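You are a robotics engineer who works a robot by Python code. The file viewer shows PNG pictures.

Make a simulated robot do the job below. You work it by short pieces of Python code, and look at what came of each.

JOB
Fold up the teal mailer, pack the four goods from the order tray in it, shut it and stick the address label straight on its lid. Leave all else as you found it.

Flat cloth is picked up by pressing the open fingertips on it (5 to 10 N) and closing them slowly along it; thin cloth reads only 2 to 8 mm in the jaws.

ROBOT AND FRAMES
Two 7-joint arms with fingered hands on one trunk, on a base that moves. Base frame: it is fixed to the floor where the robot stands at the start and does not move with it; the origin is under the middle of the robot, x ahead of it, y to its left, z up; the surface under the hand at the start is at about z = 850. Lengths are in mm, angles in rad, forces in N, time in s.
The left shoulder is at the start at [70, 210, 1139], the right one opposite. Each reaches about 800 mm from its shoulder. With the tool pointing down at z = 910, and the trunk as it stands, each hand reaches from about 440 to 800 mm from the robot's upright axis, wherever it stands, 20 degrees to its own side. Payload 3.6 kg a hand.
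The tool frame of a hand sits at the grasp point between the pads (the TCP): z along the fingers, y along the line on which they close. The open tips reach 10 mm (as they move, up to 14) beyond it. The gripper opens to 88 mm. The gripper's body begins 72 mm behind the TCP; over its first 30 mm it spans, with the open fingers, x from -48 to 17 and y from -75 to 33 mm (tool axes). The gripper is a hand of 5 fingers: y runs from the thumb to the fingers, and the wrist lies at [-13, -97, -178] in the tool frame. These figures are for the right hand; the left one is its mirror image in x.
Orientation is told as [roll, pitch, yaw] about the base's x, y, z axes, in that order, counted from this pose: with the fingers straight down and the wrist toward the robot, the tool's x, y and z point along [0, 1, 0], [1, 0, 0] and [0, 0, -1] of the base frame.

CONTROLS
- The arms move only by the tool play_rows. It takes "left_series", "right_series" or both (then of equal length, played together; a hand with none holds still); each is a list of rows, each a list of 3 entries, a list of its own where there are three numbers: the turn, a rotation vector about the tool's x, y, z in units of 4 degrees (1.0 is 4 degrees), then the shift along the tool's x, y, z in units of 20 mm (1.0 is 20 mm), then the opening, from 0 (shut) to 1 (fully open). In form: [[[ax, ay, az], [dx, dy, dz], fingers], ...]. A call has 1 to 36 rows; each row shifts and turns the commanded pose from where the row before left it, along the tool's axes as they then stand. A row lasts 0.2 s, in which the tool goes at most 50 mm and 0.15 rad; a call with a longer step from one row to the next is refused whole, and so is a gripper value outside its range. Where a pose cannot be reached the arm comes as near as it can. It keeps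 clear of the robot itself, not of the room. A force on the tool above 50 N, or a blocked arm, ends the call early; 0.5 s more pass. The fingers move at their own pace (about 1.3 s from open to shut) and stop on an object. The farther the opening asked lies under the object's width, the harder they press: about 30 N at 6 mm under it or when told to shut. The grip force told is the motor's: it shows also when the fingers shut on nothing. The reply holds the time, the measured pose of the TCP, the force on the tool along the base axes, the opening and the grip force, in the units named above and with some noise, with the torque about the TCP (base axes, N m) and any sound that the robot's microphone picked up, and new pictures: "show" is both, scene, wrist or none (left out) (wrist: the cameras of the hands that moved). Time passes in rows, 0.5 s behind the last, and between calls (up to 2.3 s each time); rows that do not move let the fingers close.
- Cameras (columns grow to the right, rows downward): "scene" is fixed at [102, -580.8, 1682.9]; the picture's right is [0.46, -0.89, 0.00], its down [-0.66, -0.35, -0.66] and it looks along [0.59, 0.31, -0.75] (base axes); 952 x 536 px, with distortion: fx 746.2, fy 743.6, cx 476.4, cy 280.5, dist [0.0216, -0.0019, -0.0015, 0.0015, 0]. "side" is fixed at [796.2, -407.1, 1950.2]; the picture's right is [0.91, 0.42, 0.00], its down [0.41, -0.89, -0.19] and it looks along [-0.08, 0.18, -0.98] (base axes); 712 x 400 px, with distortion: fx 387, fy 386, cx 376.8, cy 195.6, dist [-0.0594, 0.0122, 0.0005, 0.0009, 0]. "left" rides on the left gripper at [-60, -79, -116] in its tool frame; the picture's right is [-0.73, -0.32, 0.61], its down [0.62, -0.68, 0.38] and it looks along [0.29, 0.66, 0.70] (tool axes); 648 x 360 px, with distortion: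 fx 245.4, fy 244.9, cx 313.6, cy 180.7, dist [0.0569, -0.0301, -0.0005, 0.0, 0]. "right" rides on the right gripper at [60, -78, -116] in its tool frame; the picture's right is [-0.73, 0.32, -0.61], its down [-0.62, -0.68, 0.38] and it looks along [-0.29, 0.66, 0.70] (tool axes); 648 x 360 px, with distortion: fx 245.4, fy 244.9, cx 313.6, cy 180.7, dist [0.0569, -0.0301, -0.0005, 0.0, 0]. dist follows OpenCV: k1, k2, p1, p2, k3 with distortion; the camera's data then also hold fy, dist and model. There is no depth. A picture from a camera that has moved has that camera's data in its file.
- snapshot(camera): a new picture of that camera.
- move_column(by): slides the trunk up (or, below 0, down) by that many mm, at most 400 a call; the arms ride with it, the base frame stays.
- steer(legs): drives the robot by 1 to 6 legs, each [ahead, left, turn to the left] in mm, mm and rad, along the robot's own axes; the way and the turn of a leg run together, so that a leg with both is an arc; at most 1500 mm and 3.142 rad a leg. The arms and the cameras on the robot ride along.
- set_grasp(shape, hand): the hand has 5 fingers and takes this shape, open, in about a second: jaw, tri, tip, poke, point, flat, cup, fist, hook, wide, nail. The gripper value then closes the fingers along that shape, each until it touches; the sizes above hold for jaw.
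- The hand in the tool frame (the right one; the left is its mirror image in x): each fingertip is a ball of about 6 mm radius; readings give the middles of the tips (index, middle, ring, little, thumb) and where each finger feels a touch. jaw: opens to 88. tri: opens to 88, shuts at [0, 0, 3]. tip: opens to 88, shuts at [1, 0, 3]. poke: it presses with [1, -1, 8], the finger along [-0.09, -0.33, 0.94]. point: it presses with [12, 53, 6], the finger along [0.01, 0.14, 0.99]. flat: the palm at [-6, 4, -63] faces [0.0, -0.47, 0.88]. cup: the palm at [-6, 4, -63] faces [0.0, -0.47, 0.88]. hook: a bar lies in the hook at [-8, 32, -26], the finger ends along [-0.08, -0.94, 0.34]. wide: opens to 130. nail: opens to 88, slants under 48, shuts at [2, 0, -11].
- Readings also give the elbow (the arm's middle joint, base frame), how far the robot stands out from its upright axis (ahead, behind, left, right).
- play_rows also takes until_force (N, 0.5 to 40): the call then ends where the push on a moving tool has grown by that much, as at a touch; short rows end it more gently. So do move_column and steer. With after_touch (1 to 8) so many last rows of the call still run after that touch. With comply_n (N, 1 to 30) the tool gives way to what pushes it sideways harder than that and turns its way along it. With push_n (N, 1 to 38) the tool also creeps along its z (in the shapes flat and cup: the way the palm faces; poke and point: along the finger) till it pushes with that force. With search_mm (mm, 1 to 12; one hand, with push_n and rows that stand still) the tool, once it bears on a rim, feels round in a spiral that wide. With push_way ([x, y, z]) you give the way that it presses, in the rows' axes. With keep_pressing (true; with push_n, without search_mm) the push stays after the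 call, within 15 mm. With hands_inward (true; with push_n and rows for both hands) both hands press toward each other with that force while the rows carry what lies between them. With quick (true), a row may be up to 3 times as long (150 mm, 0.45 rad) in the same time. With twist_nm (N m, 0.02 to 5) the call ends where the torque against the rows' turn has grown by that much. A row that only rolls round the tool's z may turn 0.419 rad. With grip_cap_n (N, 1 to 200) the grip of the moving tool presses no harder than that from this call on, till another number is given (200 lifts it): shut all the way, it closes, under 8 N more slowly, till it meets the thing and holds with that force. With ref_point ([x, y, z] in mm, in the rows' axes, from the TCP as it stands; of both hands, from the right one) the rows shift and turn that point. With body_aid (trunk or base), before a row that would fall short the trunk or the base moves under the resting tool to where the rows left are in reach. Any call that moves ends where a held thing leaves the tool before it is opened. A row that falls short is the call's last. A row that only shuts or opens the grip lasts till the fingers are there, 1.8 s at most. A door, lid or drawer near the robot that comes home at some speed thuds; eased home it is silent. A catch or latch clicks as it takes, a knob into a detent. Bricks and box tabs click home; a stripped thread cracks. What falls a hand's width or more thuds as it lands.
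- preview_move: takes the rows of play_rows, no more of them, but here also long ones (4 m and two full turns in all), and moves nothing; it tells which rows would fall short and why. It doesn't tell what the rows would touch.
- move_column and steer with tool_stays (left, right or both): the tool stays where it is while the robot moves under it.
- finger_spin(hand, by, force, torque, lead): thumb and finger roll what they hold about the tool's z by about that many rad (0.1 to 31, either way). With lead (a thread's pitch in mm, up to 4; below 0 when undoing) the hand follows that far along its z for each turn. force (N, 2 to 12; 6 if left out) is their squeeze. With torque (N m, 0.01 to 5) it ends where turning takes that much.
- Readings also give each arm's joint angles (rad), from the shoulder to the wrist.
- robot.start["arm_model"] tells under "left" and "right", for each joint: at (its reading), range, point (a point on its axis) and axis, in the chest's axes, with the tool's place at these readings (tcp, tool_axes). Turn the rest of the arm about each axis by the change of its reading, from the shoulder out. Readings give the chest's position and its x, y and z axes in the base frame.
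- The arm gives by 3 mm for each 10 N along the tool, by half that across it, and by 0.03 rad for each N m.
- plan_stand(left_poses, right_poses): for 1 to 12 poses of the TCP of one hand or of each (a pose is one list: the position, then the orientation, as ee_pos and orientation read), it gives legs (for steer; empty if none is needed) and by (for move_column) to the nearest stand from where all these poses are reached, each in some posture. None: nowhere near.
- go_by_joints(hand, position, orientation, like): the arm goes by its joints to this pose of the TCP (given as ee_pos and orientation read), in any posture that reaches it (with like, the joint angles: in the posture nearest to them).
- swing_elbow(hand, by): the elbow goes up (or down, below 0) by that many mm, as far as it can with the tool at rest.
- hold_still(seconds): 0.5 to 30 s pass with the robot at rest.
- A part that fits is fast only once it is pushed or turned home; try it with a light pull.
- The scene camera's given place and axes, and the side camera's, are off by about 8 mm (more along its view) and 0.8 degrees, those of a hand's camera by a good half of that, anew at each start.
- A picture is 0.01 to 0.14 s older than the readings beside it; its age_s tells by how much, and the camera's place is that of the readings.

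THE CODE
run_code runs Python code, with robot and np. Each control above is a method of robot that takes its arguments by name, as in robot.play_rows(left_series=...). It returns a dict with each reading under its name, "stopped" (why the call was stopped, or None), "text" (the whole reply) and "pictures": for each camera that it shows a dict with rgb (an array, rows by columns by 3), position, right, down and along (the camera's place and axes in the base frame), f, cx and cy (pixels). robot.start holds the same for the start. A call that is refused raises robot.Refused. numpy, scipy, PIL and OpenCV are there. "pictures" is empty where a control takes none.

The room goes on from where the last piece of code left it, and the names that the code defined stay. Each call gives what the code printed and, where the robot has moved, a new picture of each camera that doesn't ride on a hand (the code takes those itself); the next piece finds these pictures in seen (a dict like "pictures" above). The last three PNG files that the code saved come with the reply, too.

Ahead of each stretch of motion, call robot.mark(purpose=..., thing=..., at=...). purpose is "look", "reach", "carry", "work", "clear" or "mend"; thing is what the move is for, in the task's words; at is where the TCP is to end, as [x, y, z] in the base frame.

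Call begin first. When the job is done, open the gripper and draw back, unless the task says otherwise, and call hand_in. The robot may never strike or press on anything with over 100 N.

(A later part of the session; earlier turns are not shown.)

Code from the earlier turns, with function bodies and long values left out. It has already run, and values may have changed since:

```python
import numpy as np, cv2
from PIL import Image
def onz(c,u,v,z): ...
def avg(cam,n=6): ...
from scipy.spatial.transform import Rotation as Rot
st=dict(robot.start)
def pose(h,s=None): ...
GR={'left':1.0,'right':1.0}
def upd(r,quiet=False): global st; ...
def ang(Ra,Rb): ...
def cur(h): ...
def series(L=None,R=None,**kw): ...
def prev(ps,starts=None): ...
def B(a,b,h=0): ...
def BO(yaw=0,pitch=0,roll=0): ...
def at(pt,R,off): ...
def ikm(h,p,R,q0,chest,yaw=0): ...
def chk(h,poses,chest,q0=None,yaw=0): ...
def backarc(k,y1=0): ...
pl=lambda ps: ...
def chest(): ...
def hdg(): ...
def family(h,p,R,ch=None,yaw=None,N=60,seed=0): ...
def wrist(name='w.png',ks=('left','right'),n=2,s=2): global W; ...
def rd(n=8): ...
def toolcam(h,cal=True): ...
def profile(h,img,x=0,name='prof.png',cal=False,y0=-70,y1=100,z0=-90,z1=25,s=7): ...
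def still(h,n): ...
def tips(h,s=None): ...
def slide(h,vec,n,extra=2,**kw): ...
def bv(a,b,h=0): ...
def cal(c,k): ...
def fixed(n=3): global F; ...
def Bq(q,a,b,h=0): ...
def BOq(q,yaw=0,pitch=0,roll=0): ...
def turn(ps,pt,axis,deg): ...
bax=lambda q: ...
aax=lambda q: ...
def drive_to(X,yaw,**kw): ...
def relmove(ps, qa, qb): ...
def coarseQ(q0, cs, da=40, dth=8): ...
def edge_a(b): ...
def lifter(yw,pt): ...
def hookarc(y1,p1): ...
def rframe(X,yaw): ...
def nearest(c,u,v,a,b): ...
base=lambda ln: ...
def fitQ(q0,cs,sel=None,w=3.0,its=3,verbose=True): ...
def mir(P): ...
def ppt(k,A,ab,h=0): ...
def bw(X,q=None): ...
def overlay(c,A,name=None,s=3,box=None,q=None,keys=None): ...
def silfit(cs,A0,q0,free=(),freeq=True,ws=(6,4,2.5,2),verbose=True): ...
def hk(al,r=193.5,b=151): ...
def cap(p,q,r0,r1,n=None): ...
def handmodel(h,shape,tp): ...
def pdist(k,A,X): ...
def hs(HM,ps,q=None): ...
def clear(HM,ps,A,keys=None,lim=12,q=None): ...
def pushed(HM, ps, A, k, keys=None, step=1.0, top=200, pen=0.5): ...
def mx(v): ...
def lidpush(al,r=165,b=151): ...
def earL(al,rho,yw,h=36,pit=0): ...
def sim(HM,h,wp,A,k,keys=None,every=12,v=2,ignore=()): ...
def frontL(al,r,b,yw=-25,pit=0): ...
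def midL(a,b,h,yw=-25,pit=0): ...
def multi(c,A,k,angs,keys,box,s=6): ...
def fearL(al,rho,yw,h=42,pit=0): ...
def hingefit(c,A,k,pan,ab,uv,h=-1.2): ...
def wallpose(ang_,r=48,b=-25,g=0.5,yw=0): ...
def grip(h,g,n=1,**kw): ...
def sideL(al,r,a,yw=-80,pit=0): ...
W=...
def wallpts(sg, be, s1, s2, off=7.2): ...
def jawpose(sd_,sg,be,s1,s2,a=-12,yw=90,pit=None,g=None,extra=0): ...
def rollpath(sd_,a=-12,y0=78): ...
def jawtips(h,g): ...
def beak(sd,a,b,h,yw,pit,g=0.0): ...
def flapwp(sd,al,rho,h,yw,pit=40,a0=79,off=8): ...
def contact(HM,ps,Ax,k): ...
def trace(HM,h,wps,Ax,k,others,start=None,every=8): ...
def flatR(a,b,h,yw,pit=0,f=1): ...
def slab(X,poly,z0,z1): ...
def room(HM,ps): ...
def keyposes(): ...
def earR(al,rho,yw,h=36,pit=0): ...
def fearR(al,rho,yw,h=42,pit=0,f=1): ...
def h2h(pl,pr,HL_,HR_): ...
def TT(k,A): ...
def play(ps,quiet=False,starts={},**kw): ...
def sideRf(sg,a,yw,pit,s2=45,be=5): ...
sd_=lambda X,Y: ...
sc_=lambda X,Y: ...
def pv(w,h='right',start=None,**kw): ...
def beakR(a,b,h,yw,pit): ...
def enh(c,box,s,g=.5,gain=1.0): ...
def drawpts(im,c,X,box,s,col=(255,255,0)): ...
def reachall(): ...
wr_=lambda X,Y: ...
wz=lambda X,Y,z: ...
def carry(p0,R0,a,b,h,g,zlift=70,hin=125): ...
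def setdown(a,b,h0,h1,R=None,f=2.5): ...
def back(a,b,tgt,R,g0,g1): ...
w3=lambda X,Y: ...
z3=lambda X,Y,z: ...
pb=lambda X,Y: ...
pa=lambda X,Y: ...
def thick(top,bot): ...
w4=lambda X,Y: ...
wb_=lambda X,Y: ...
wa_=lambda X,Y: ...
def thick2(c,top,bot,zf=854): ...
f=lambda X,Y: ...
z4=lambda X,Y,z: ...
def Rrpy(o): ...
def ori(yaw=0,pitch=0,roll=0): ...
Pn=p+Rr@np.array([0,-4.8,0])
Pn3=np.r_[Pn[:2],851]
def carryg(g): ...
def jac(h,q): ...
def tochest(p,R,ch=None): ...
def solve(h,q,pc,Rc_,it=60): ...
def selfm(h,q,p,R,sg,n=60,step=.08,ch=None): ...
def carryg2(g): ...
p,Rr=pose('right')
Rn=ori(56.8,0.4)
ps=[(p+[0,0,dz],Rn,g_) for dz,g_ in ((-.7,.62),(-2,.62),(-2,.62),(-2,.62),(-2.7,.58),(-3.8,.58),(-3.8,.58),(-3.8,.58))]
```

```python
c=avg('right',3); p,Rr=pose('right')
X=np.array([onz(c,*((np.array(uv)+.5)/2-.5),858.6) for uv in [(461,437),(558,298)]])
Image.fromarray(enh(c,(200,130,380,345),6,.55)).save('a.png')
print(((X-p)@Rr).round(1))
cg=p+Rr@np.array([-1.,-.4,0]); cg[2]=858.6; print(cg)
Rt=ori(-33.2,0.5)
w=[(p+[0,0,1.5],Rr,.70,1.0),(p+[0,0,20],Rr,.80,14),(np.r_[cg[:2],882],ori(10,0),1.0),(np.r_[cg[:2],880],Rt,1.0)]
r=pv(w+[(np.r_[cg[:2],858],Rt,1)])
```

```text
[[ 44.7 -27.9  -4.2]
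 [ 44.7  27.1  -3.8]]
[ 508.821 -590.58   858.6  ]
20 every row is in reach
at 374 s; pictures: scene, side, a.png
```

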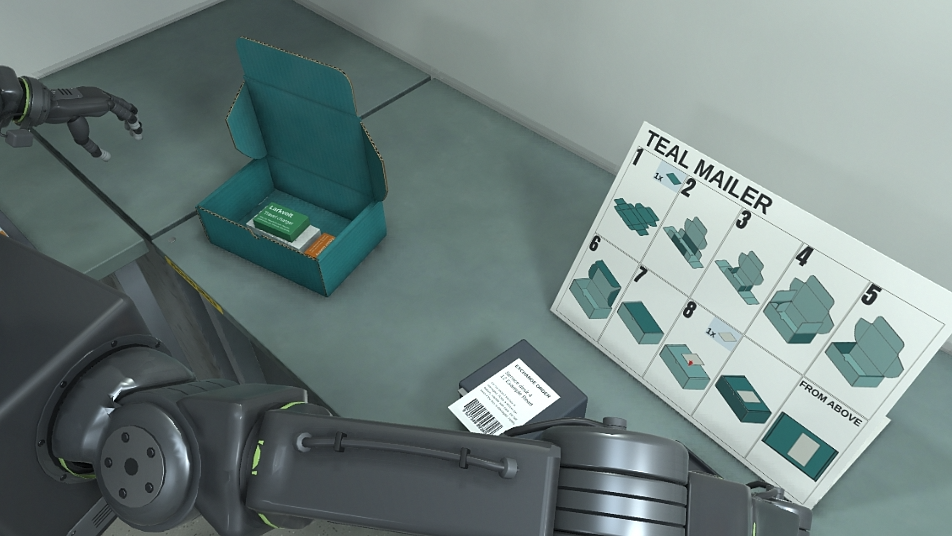

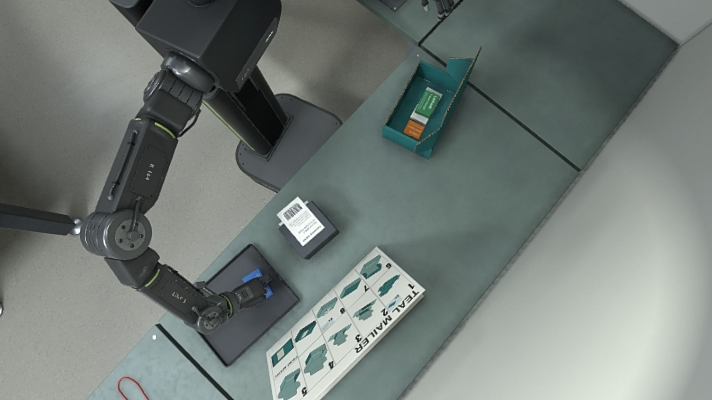

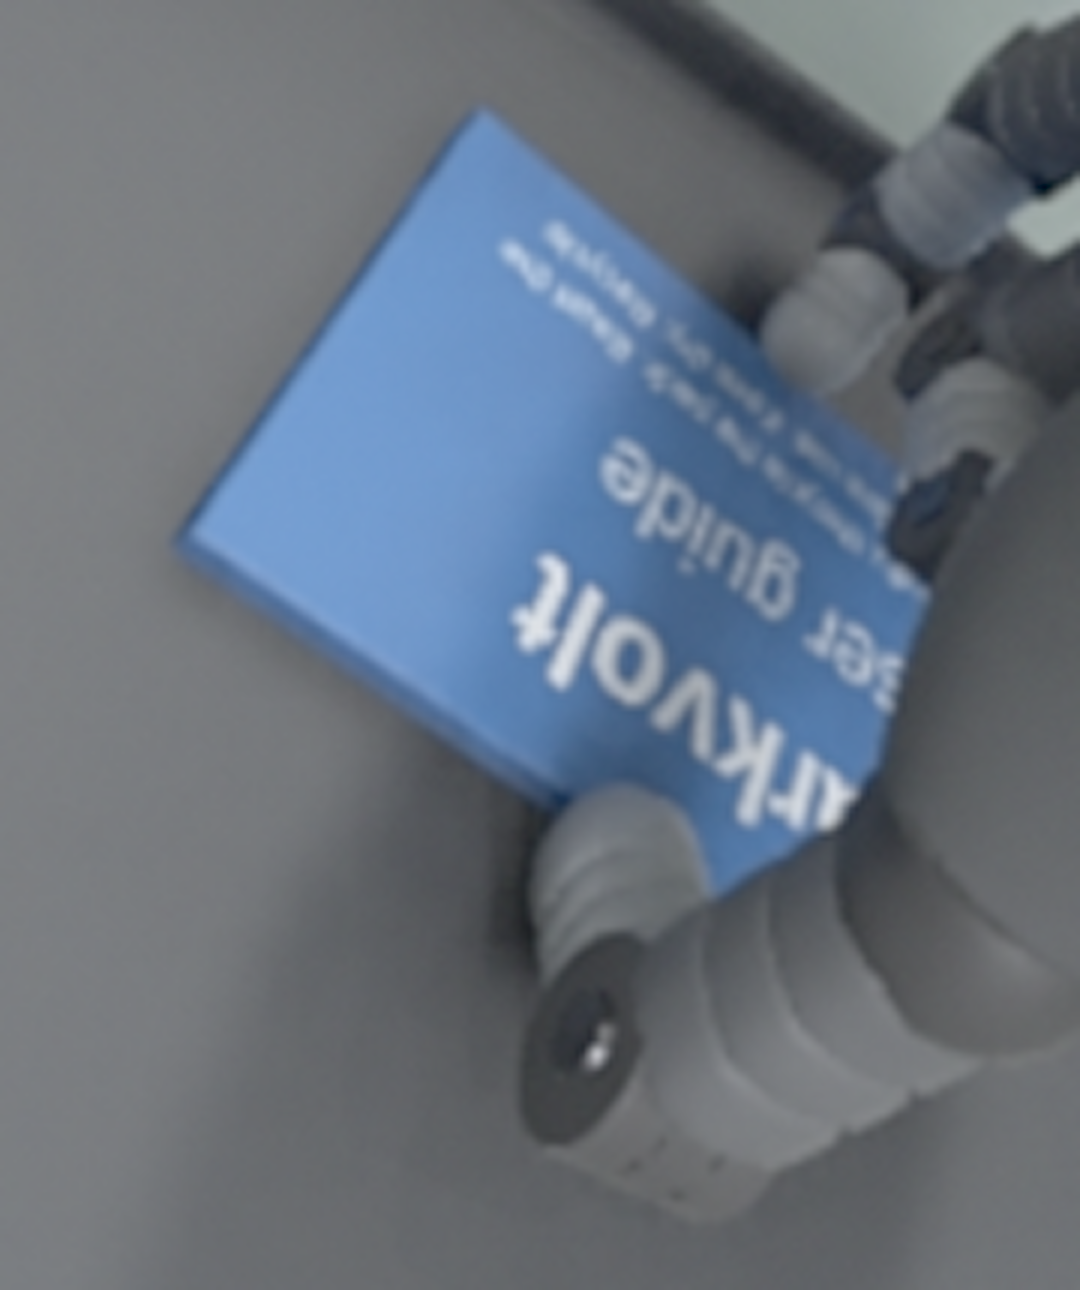

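```python
robot.mark(purpose='mend',thing='user guide',at=[509,-590,863])
r=play(series(R=w,w=.12),quiet=True); print(st['right_joint angles'],st['chest position'])
r=upd(robot.set_grasp(shape='tri',hand='right')); GR['right']=1.0
print(st['right_fingertips'],st['right_joint angles']); wrist('w.png',ks=('right',),n=4)
```

```text
[0.806, 1.841, -1.504, 2.012, 0.536, -0.567, 1.484] [176.5, -46.5, 1206.3]
t 378.8 stopped: None
  L [639.5, 296.4, 1020.9] box [-88.9 213.6 168.5] rpy [  0.1 -13.9 -20.7] F [0.3, -0.2, 0.6] w 39.1 g 0.1
  R [508.2, -589.1, 879.6] box [-178.2 -677.2   27.2] rpy [  0.2  -0.5 -32.8] F [0.9, -0.2, 0.2] w 80.8 g 0.0
   | stops so far: 1, the hardest at 52 N
[[6.0, 49.5, 2.3], [-7.8, 44.6, 4.5], [-21.1, -5.6, -46.0], [-31.2, -7.1, -51.9], [0.3, -49.9, 0.8]] [0.805, 1.841, -1.503, 2.011, 0.539, -0.564, 1.478]
at 379 s; pictures: scene, side, w.png
```

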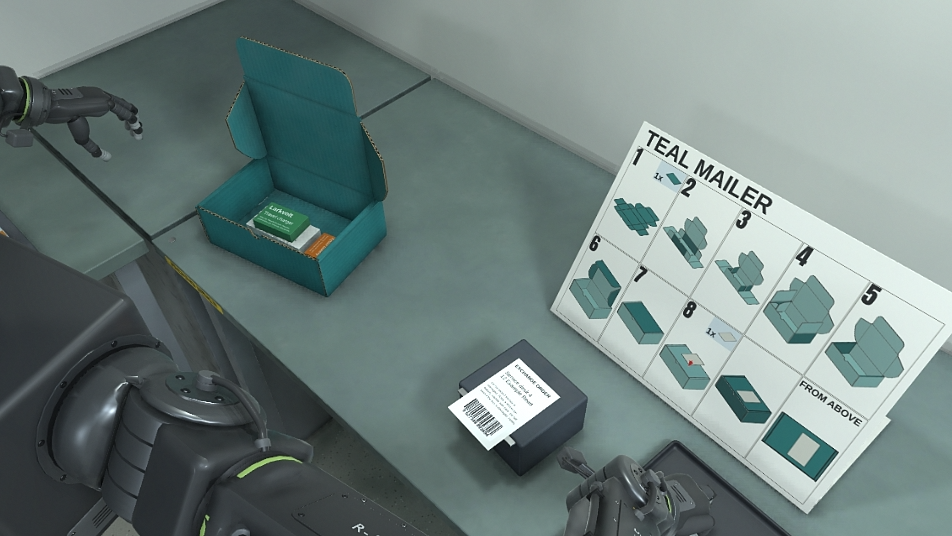

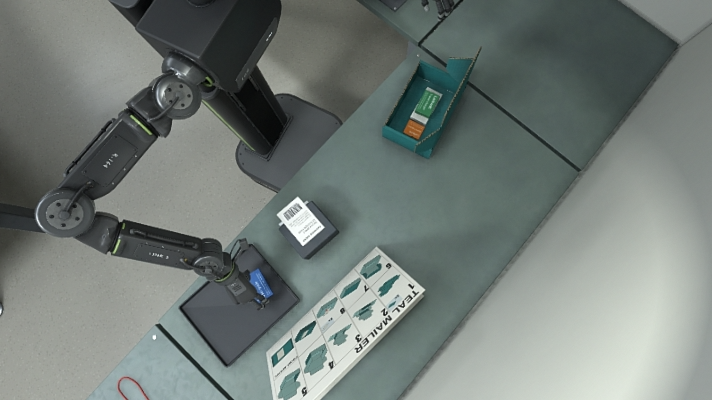

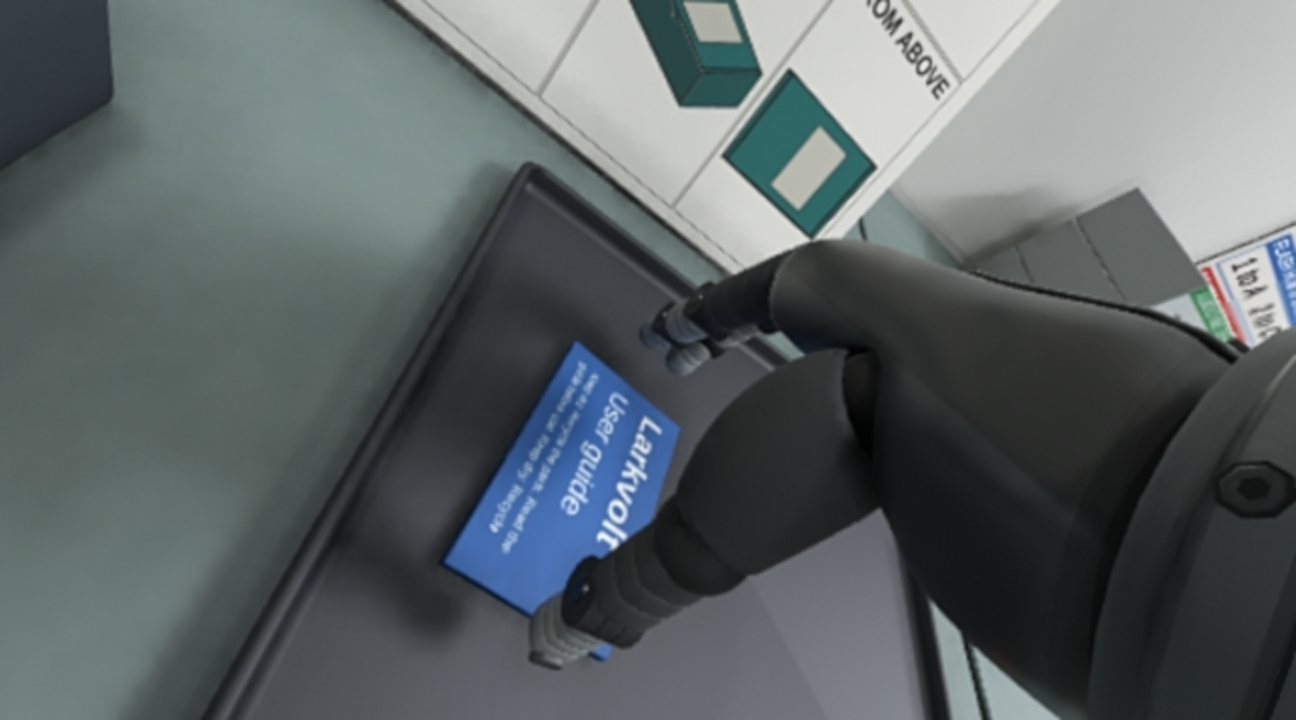

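```python
c=W['right']; p,Rr=pose('right')
Image.fromarray(enh(c,(205,155,365,345),6,.55)).save('a.png')
X=np.array([onz(c,*((np.array(uv)+.5)/2-.5),858.6) for uv in [(444,562),(577,341),(679,428),(609,657)]])
print(((X-p)@Rr).round(1), X.mean(0).round(1), np.degrees(np.arctan2(*(X[1]-X[0]+X[2]-X[3])[1::-1])).round(1))
rim=np.array([onz(c,*((np.array(uv)+.5)/2-.5),864.5) for uv in [(203,715),(350,458),(517,170)]]); print(rim.round(1))
```

```text
[[ 22.7 -44.6  20.7]
 [ 22.5  42.4  21.4]
 [-32.6  41.7  21.2]
 [-33.6 -43.4  20.6]] [ 504.7 -593.   858.6] -32.5
[[ 461.3 -502.7  864.5]
 [ 507.7 -521.4  864.5]
 [ 623.2 -569.   864.5]]
at 379 s; pictures: a.png
```

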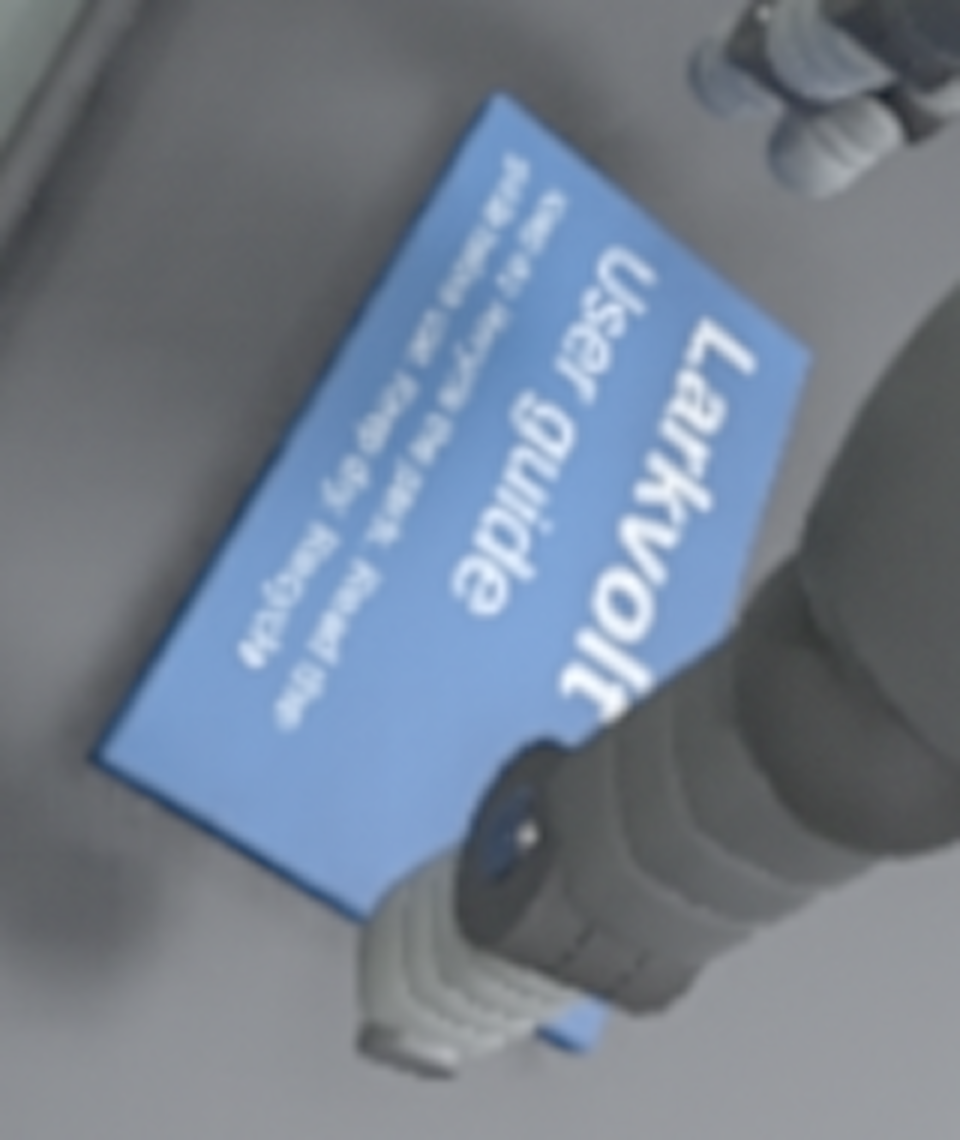

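```python
Rt=ori(-32.6,0.9); Pt=p+Rr@np.array([-3.5,-1.6,0])
ps=[(np.r_[(p+(Pt-p)*s)[:2],z],Rt,1.0) for s,z in ((.6,876),(1,872),(1,869),(1,866.5),(1,864.5),(1,863),(1,861.5),(1,860))]
r=play({'right':ps},until_force=3)
print(st['right_fingertips']); print(np.round(tips('right'),1)[:,2]+852.4); wrist('w.png',ks=('right',))
```

```text
t 381.4 stopped: stopped in row 8 (right hand): the force on the tool changed by as much as was asked; the commanded pose now lies on the row's line, as far along as the tool got
  L [639.2, 296.8, 1020.8] box [-89.2 213.9 168.4] rpy [  0.  -13.9 -20.7] F [0.4, 0.0, 0.2] w 39.1 g 0.1
  R [505.2, -591.4, 862.6] box [-181.1 -679.6   10.2] rpy [ -0.1  -1.1 -32.9] F [-0.9, 0.5, 2.0] w 83.2 g 0.0
   | right_touch: [-, [-9.6, 52.9, 10.1], -, -, -]
   | right joints allow a turn about the tool's z of: [1.047, -2.269]
   | stops so far: 1, the hardest at 52 N
   | stopped in row 8 (right hand): the force on the tool changed by as much as was asked; the commanded pose now lies on the row's line, as far along as the tool got
[[6.0, 49.5, 2.3], [-7.2, 49.9, 4.4], [-21.1, -5.6, -46.0], [-31.2, -7.1, -51.9], [0.3, -49.9, 0.8]]
[861.2 859.2 908.5 914.4 860.9]
at 381 s; pictures: scene, side, w.png
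```

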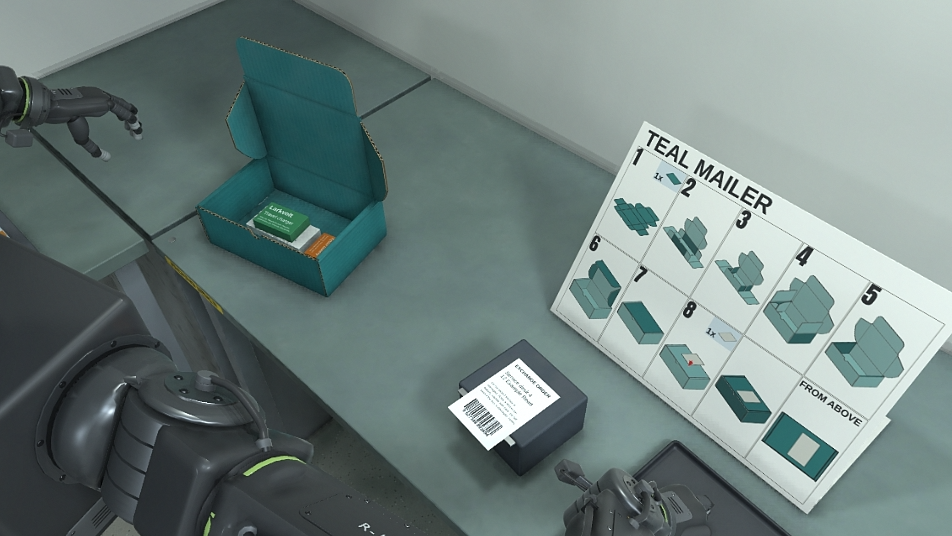

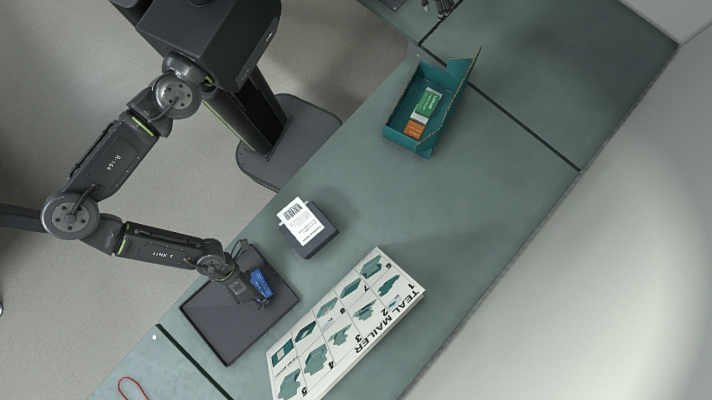

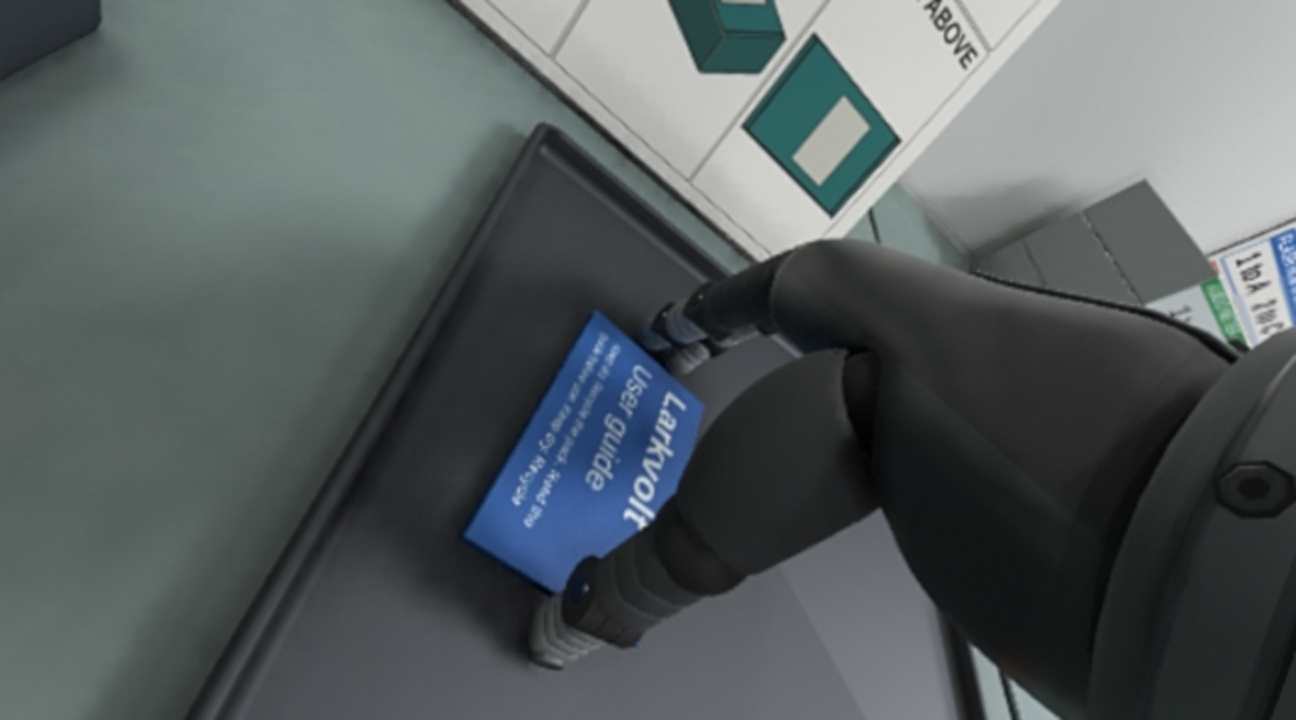

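```python
p,Rr=pose('right'); Rt=ori(-32.6,1.5,-4)
ps=[(p+[0,0,-.3],turn_,g_) for turn_,g_ in ((ori(-32.6,1.3,-2),1.),(Rt,1.),(Rt,1.),(Rt,1.),(Rt,.94),(Rt,.88),(Rt,.88),(Rt,.88),(Rt,.88))]
r=play({'right':ps},push_n=6,grip_cap_n=2)
print(st['right_fingertips']); print(np.round(tips('right'),1)[:,2]+852.4)
```

```text
t 383.4 stopped: None
  L [638.1, 298.1, 1022.6] box [-90.4 215.2 170.2] rpy [  0.  -13.9 -20.7] F [1.1, -0.6, 0.3] w 39.1 g 0.1
  R [505.5, -591.3, 861.1] box [-180.8 -679.5    8.7] rpy [ -4.   -1.6 -32.6] F [0.8, 0.6, 7.1] w 81.5 g 1.9
   | left_mean force: [0.29, -0.06, 0.0]
   | right_mean force: [-0.1, 0.09, 5.12]
   | right_touch: [[7.4, 43.6, 5.1], [-3.9, 47.6, 9.3], -, -, [-0.5, -47.9, 5.1]]
   | right joints allow a turn about the tool's z of: [0.873, -0.524]
   | stops so far: 1, the hardest at 52 N
[[7.0, 47.3, 3.1], [-7.8, 46.0, 2.6], [-21.0, -6.2, -48.0], [-29.5, -6.4, -54.3], [-0.9, -48.8, 0.9]]
[858.8 860.3 910.3 917.1 858.9]
at 383 s; pictures: scene, side
```

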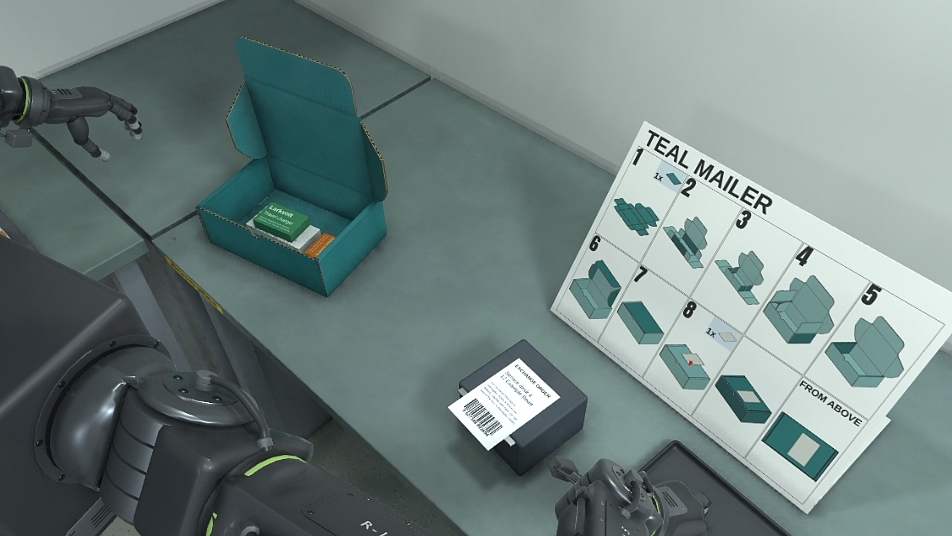

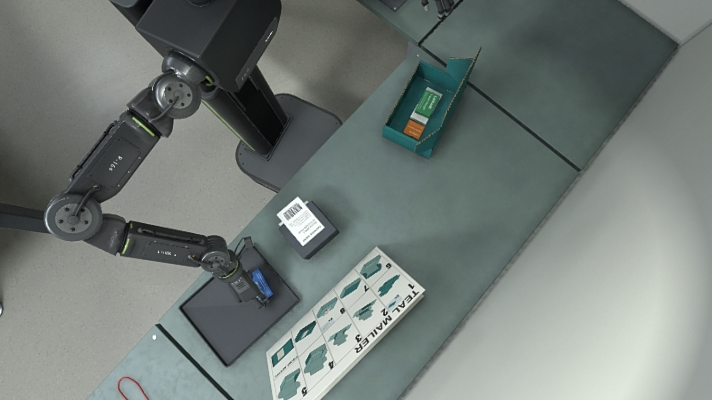

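```python
p,Rr=pose('right'); nl=np.array([np.sin(np.radians(22.5)),np.cos(np.radians(22.5)),0])
ps=[(p+nl*28*s,ori(-32.6+10.1*min(1,s*1.15),1.5,-4),.88) for s in (.06,.2,.38,.56,.74,.88,.97,1)]
r=play({'right':ps},push_n=4)
print(st['right_fingertips']); print(np.round(tips('right'),1)[:,2]+852.4); wrist('w.png',ks=('right',),n=4)
Image.fromarray(enh(W['right'],(205,135,385,345),6,.55)).save('a.png')
```

```text
t 385.3 stopped: None
  L [637.9, 297.6, 1023.0] box [-90.5 214.7 170.6] rpy [  0.  -13.9 -20.7] F [-0.4, -0.4, -0.4] w 39.1 g 0.1
  R [515.0, -567.8, 862.1] box [-172.4 -655.6    9.7] rpy [ -4.1  -1.3 -22.5] F [-0.7, -1.8, 5.5] w 82.4 g 2.5
   | right_touch: [[6.9, 42.5, 5.4], [-6.4, 45.9, 8.2], -, -, [-0.6, -46.6, 4.1]]
   | right joints allow a turn about the tool's z of: [0.873, -0.349]
   | stops so far: 1, the hardest at 52 N
[[7.0, 47.3, 3.1], [-7.8, 46.0, 2.6], [-21.0, -6.2, -48.0], [-29.5, -6.4, -54.3], [-0.8, -49.8, 1.9]]
[859.6 861.1 911.3 918.2 859.1]
at 385 s; pictures: scene, side, w.png, a.png
```

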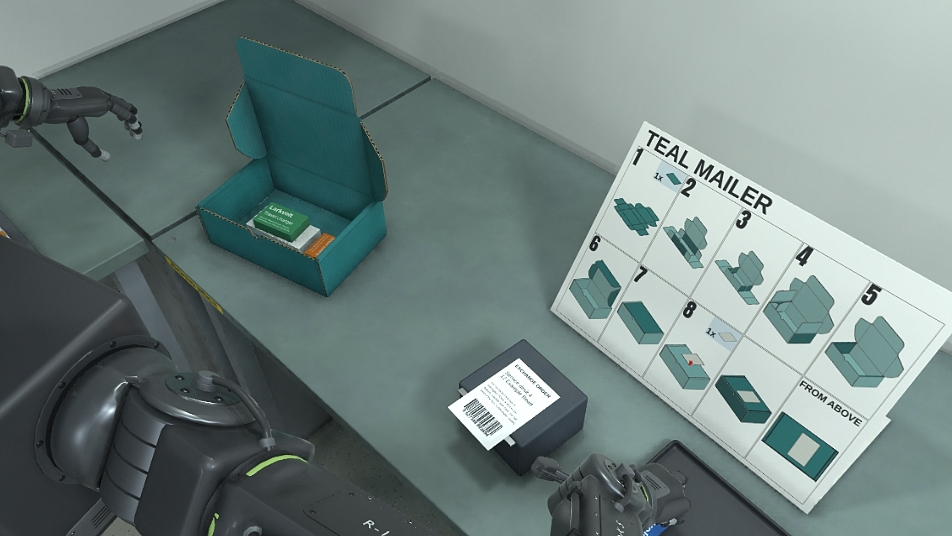

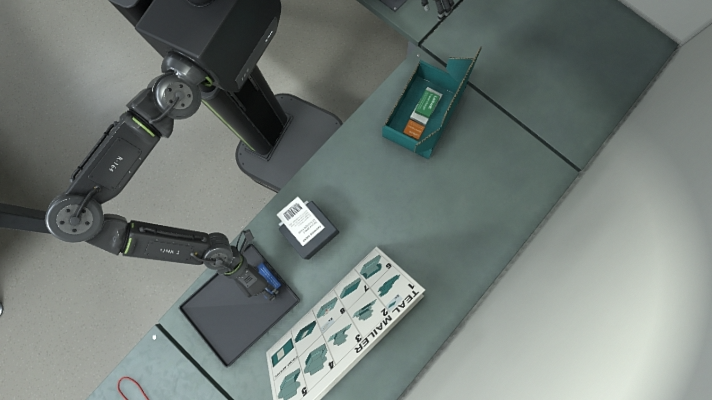

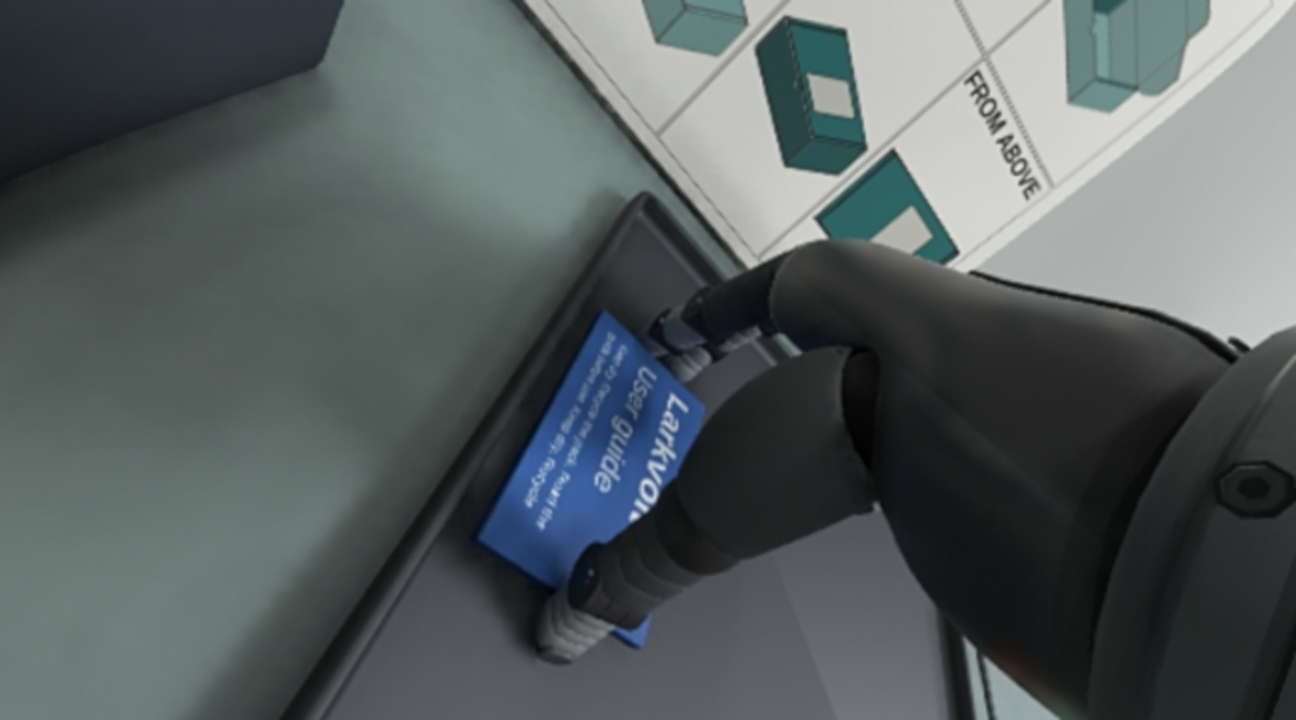

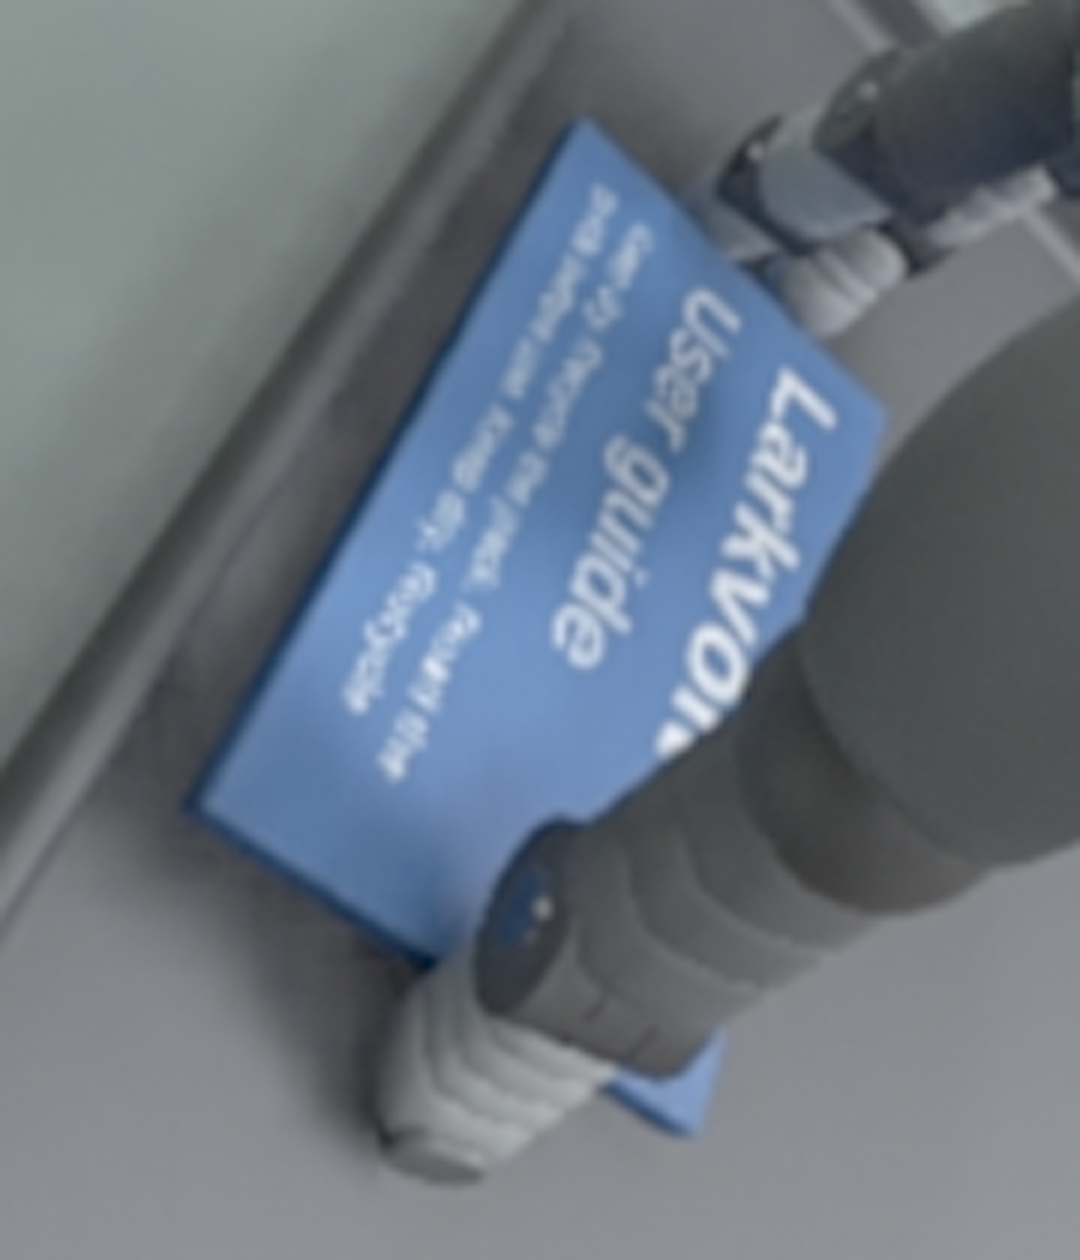

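```python
c=W['right']; p,Rr=pose('right'); ul=np.array([np.cos(np.radians(22.5)),-np.sin(np.radians(22.5)),0])
f6=lambda uv,z: onz(c,*((np.array(uv)+.5)/6-.5+[205,135]),z)
for nm,uv,z in [('NL',(198,800),858),('FL',(585,115),858),('FR',(888,410),858),('NR',(700,1128),858),('rim out',(0,768),864),('rim out',(515,0),864),('rim foot',(5,915),854),('rim foot',(240,548),854),('rim foot',(560,40),854)]:
    X=f6(uv,z); print(nm,'along',round((X-p)@ul,1),'left',round((X-p)@nl,1))
```

```text
NL along -41.7 left 27.2
FL along 46.8 left 27.5
FR along 47.2 left -29.6
NR along -40.7 left -30.2
rim out along -49.1 left 42.9
rim out along 45.5 left 43.5
rim foot along -54.0 left 34.2
rim foot along -21.1 left 34.0
rim foot along 57.9 left 33.7
at 385 s; pictures: none, as the robot has not moved
```

```python
robot.mark(purpose='work',thing='user guide',at=(p+nl*22+[0,0,5]).round().tolist())
E=p+nl*(-29); E[2]=854
def lean(a,dz,s):
    M=Rot.from_rotvec(ul*np.radians(a)).as_matrix(); return (E+M@(p-E)+nl*s+[0,0,dz],M@Rr,.88)
ps=[lean(*x) for x in ((3,2.5,-1),(9,3,0),(15,3,4),(17,3,13),(17,3,20.5),(15,2,21.7),(13.3,.7,21.7),(13.3,-1,21.7),(13.3,-2,21.7))]
print([x[0].round(1) for x in ps])
r=play({'right':ps})
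print(st['right_fingertips']); print(np.round(tips('right'),1)[:,2]+852.4); wrist('w.png',ks=('right',),n=4)
Image.fromarray(enh(W['right'],(205,135,385,345),6,.55)).save('a.png')
```

```text
[array([ 514.4, -569.2,  866.1]), array([ 514.4, -569.3,  869.5]), array([ 515.4, -567. ,  872.3]), array([ 518.6, -559.1,  873.2]), array([ 521.5, -552.2,  873.2]), array([ 522.1, -550.6,  871.3]), array([ 522.3, -550.2,  869.3]), array([ 522.3, -550.2,  867.6]), array([ 522.3, -550.2,  866.6])]
t 386.8 stopped: stopped in row 6 (right hand): the held thing left the tool; the commanded pose is now the measured one
  L [639.5, 297.1, 1022.0] box [-88.9 214.3 169.6] rpy [  0.1 -13.9 -20.7] F [0.1, -0.6, 0.2] w 39.1 g 0.1
  R [519.2, -558.6, 871.5] box [-168.6 -646.2   19.1] rpy [ 12.8  -1.  -22.7] F [-0.5, -1.6, -0.3] w 78.3 g 2.1
   | right joints allow a turn about the tool's z of: [1.396, -1.745]
   | stops so far: 1, the hardest at 52 N
   | stopped in row 6 (right hand): the held thing left the tool; the commanded pose is now the measured one
[[7.0, 42.0, 4.6], [-7.7, 42.7, 3.3], [-20.7, -5.8, -47.6], [-29.9, -6.9, -53.9], [-0.1, -42.9, 2.8]]
[869.3 867.3 913.2 917.3 868. ]
at 387 s; pictures: scene, side, w.png, a.png
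```

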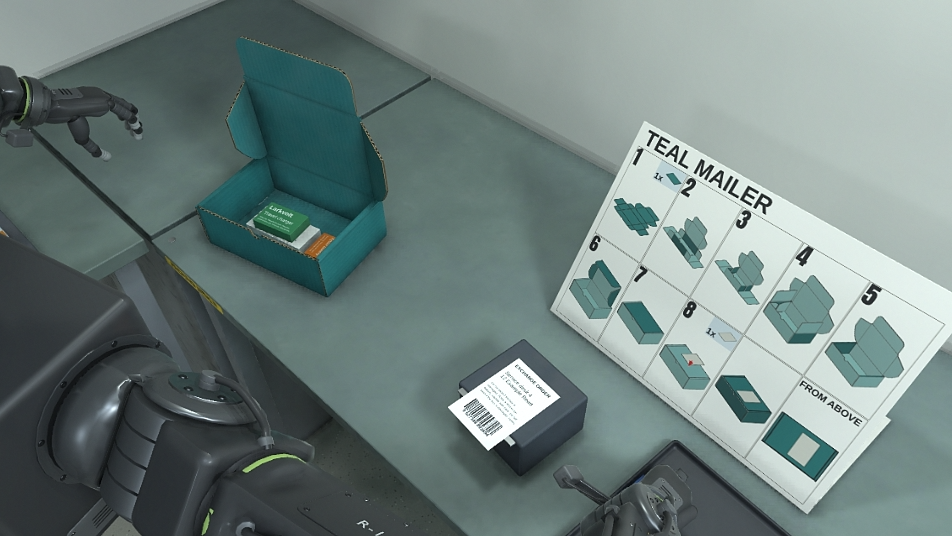

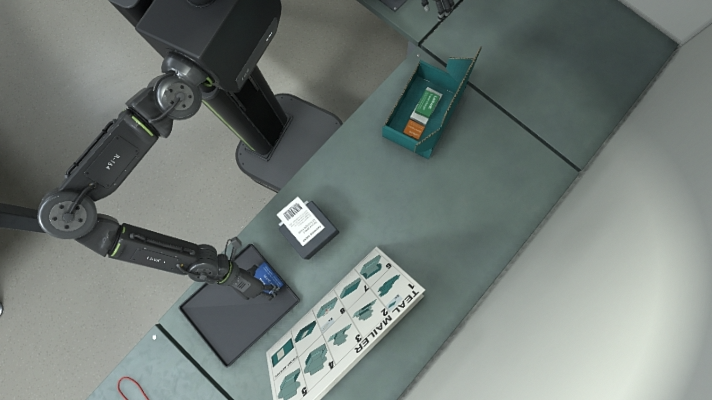

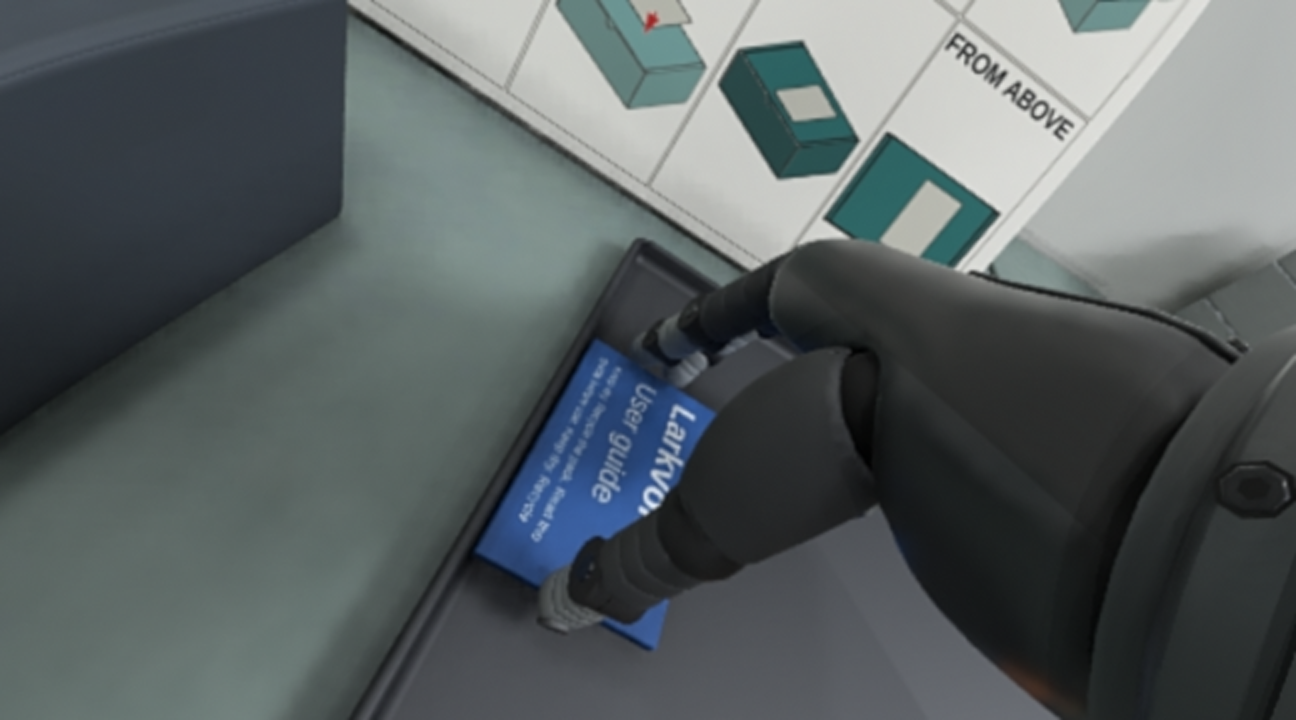

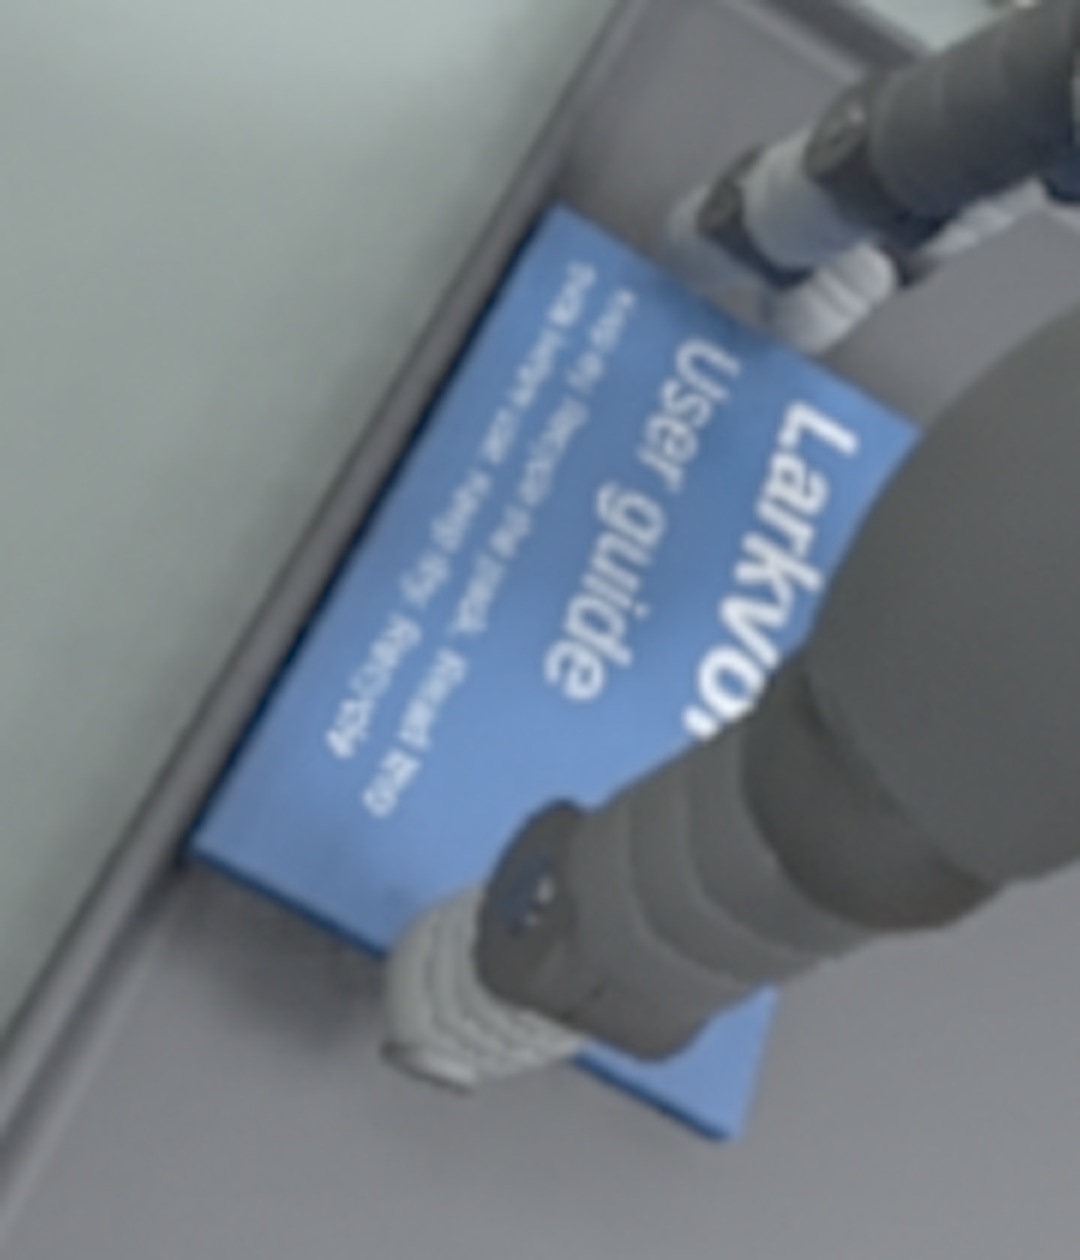

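```python
c=W['right']; pS=p.copy(); RS=Rr.copy()
for nm,uv,z in [('NL',(197,850),858.5),('FL',(562,203),858.5),('FR~',(918,428),858.5),('NR',(738,1132),858.5),('rim out',(0,1035),864.5),('rim out',(615,0),864.5),('rim out',(300,545),864.5)]:
    X=f6(uv,z); print(nm,'along',round((X-pS)@ul,1),'left',round((X-pS)@nl,1))
p,Rr=pose('right'); print((p-pS)@ul,(p-pS)@nl)
print(st['text'])
```

```text
NL along -40.2 left 32.3
FL along 47.3 left 31.9
FR~ along 46.4 left -23.1
NR along -39.7 left -23.0
rim out along -59.2 left 38.7
rim out along 79.6 left 39.5
rim out along -14.1 left 38.3
0.35960645878864667 10.10696211503717
time_s: 386.8
left_ee_pos: [639.5, 297.1, 1022.0]
left_orientation: [0.002, -0.242, -0.362]
left_force: [0.1, -0.6, 0.2]
left_ft_torque: [0.02, -0.01, -0.01]
left_grip_width: 39.1
left_grasp_force: 0.1
left_shape: jaw
left_fingertips: [[-5.6, 26.2, 2.9], [9.8, 26.1, 3.6], [23.4, 25.5, -0.2], [34.6, 27.7, -10.5], [0.0, -25.8, 1.7]]
left_joint angles: [0.96, 1.723, -1.138, 2.169, 1.326, -0.504, 0.276]
left_elbow: [249.9, 469.9, 1227.7]
right_ee_pos: [519.2, -558.6, 871.5]
right_orientation: [0.224, -0.018, -0.396]
right_force: [-0.5, -1.6, -0.3]
right_ft_torque: [0.04, -0.01, -0.01]
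right_grip_width: 78.3
right_grasp_force: 2.1
right_shape: tri
right_fingertips: [[7.0, 42.0, 4.6], [-7.7, 42.7, 3.3], [-20.7, -5.8, -47.6], [-29.9, -6.9, -53.9], [-0.1, -42.9, 2.8]]
right_joint angles: [0.754, 1.834, -1.527, 1.936, 0.567, -0.185, 1.438]
right_elbow: [197.9, -562.1, 1244.4]
right joints allow a turn about the tool's z of: [1.396, -1.745]
trunk travel left (down, up): [-742.0, 198.0]
robot x, y, heading: [175.2, -46.0, -0.03]
stands out: [504.0, 267.0, 582.0, 585.0]
chest position: [177.2, -47.8, 1206.7]
chest axes: [[0.9996, -0.0279, -0.001], [0.0279, 0.9996, 0.0003], [0.001, -0.0003, 1.0]]
stops so far: 1, the hardest at 52 N
stopped in row 6 (right hand): the held thing left the tool; the commanded pose is now the measured one
at 387 s; pictures: none, as the robot has not moved
```

```python
Rt=ori(-22.6,1.4,-2); Pt=pS+7.6*nl-0.3*ul
robot.mark(purpose='mend',thing='user guide',at=Pt.round().tolist())
p,Rr=pose('right')
ps=[(np.r_[(p+(Pt-p)*s)[:2],z],ori(-22.6,1.4,ro),1.0) for s,z,ro in ((.3,872.5,9),(.7,872,3),(1,870.5,-1),(1,868,-2),(1,865.5,-2),(1,863.5,-2),(1,862,-2),(1,860.5,-2),(1,859,-2))]
r=play({'right':ps},until_force=3)
print(st['right_fingertips']); print(np.round(tips('right'),1)[:,2]+852.4); wrist('w.png',ks=('right',),n=3)
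```

```text
t 389.3 stopped: stopped in row 9 (right hand): the force on the tool changed by as much as was asked; the commanded pose now lies on the row's line, as far along as the tool got
  L [640.1, 296.6, 1021.9] box [-88.3 213.8 169.5] rpy [  0.  -13.9 -20.7] F [0.4, -0.3, -0.4] w 39.1 g 0.0
  R [518.8, -559.3, 861.3] box [-169.  -646.9    8.9] rpy [ -1.9  -1.5 -22.9] F [-0.5, 0.3, 2.2] w 81.5 g 0.0
   | right_touch: [-, [-3.5, 53.4, 9.6], -, -, [0.4, -49.7, 7.1]]
   | right joints allow a turn about the tool's z of: [0.873, -0.349]
   | stops so far: 1, the hardest at 52 N
   | stopped in row 9 (right hand): the force on the tool changed by as much as was asked; the commanded pose now lies on the row's line, as far along as the tool got
[[8.0, 49.2, 3.0], [-7.4, 50.0, 4.1], [-20.5, -6.3, -47.3], [-30.9, -7.1, -52.1], [0.3, -49.2, 1.2]]
[859.3 858.7 909.1 914.2 858.8]
at 391 s; pictures: scene, side, w.png
```

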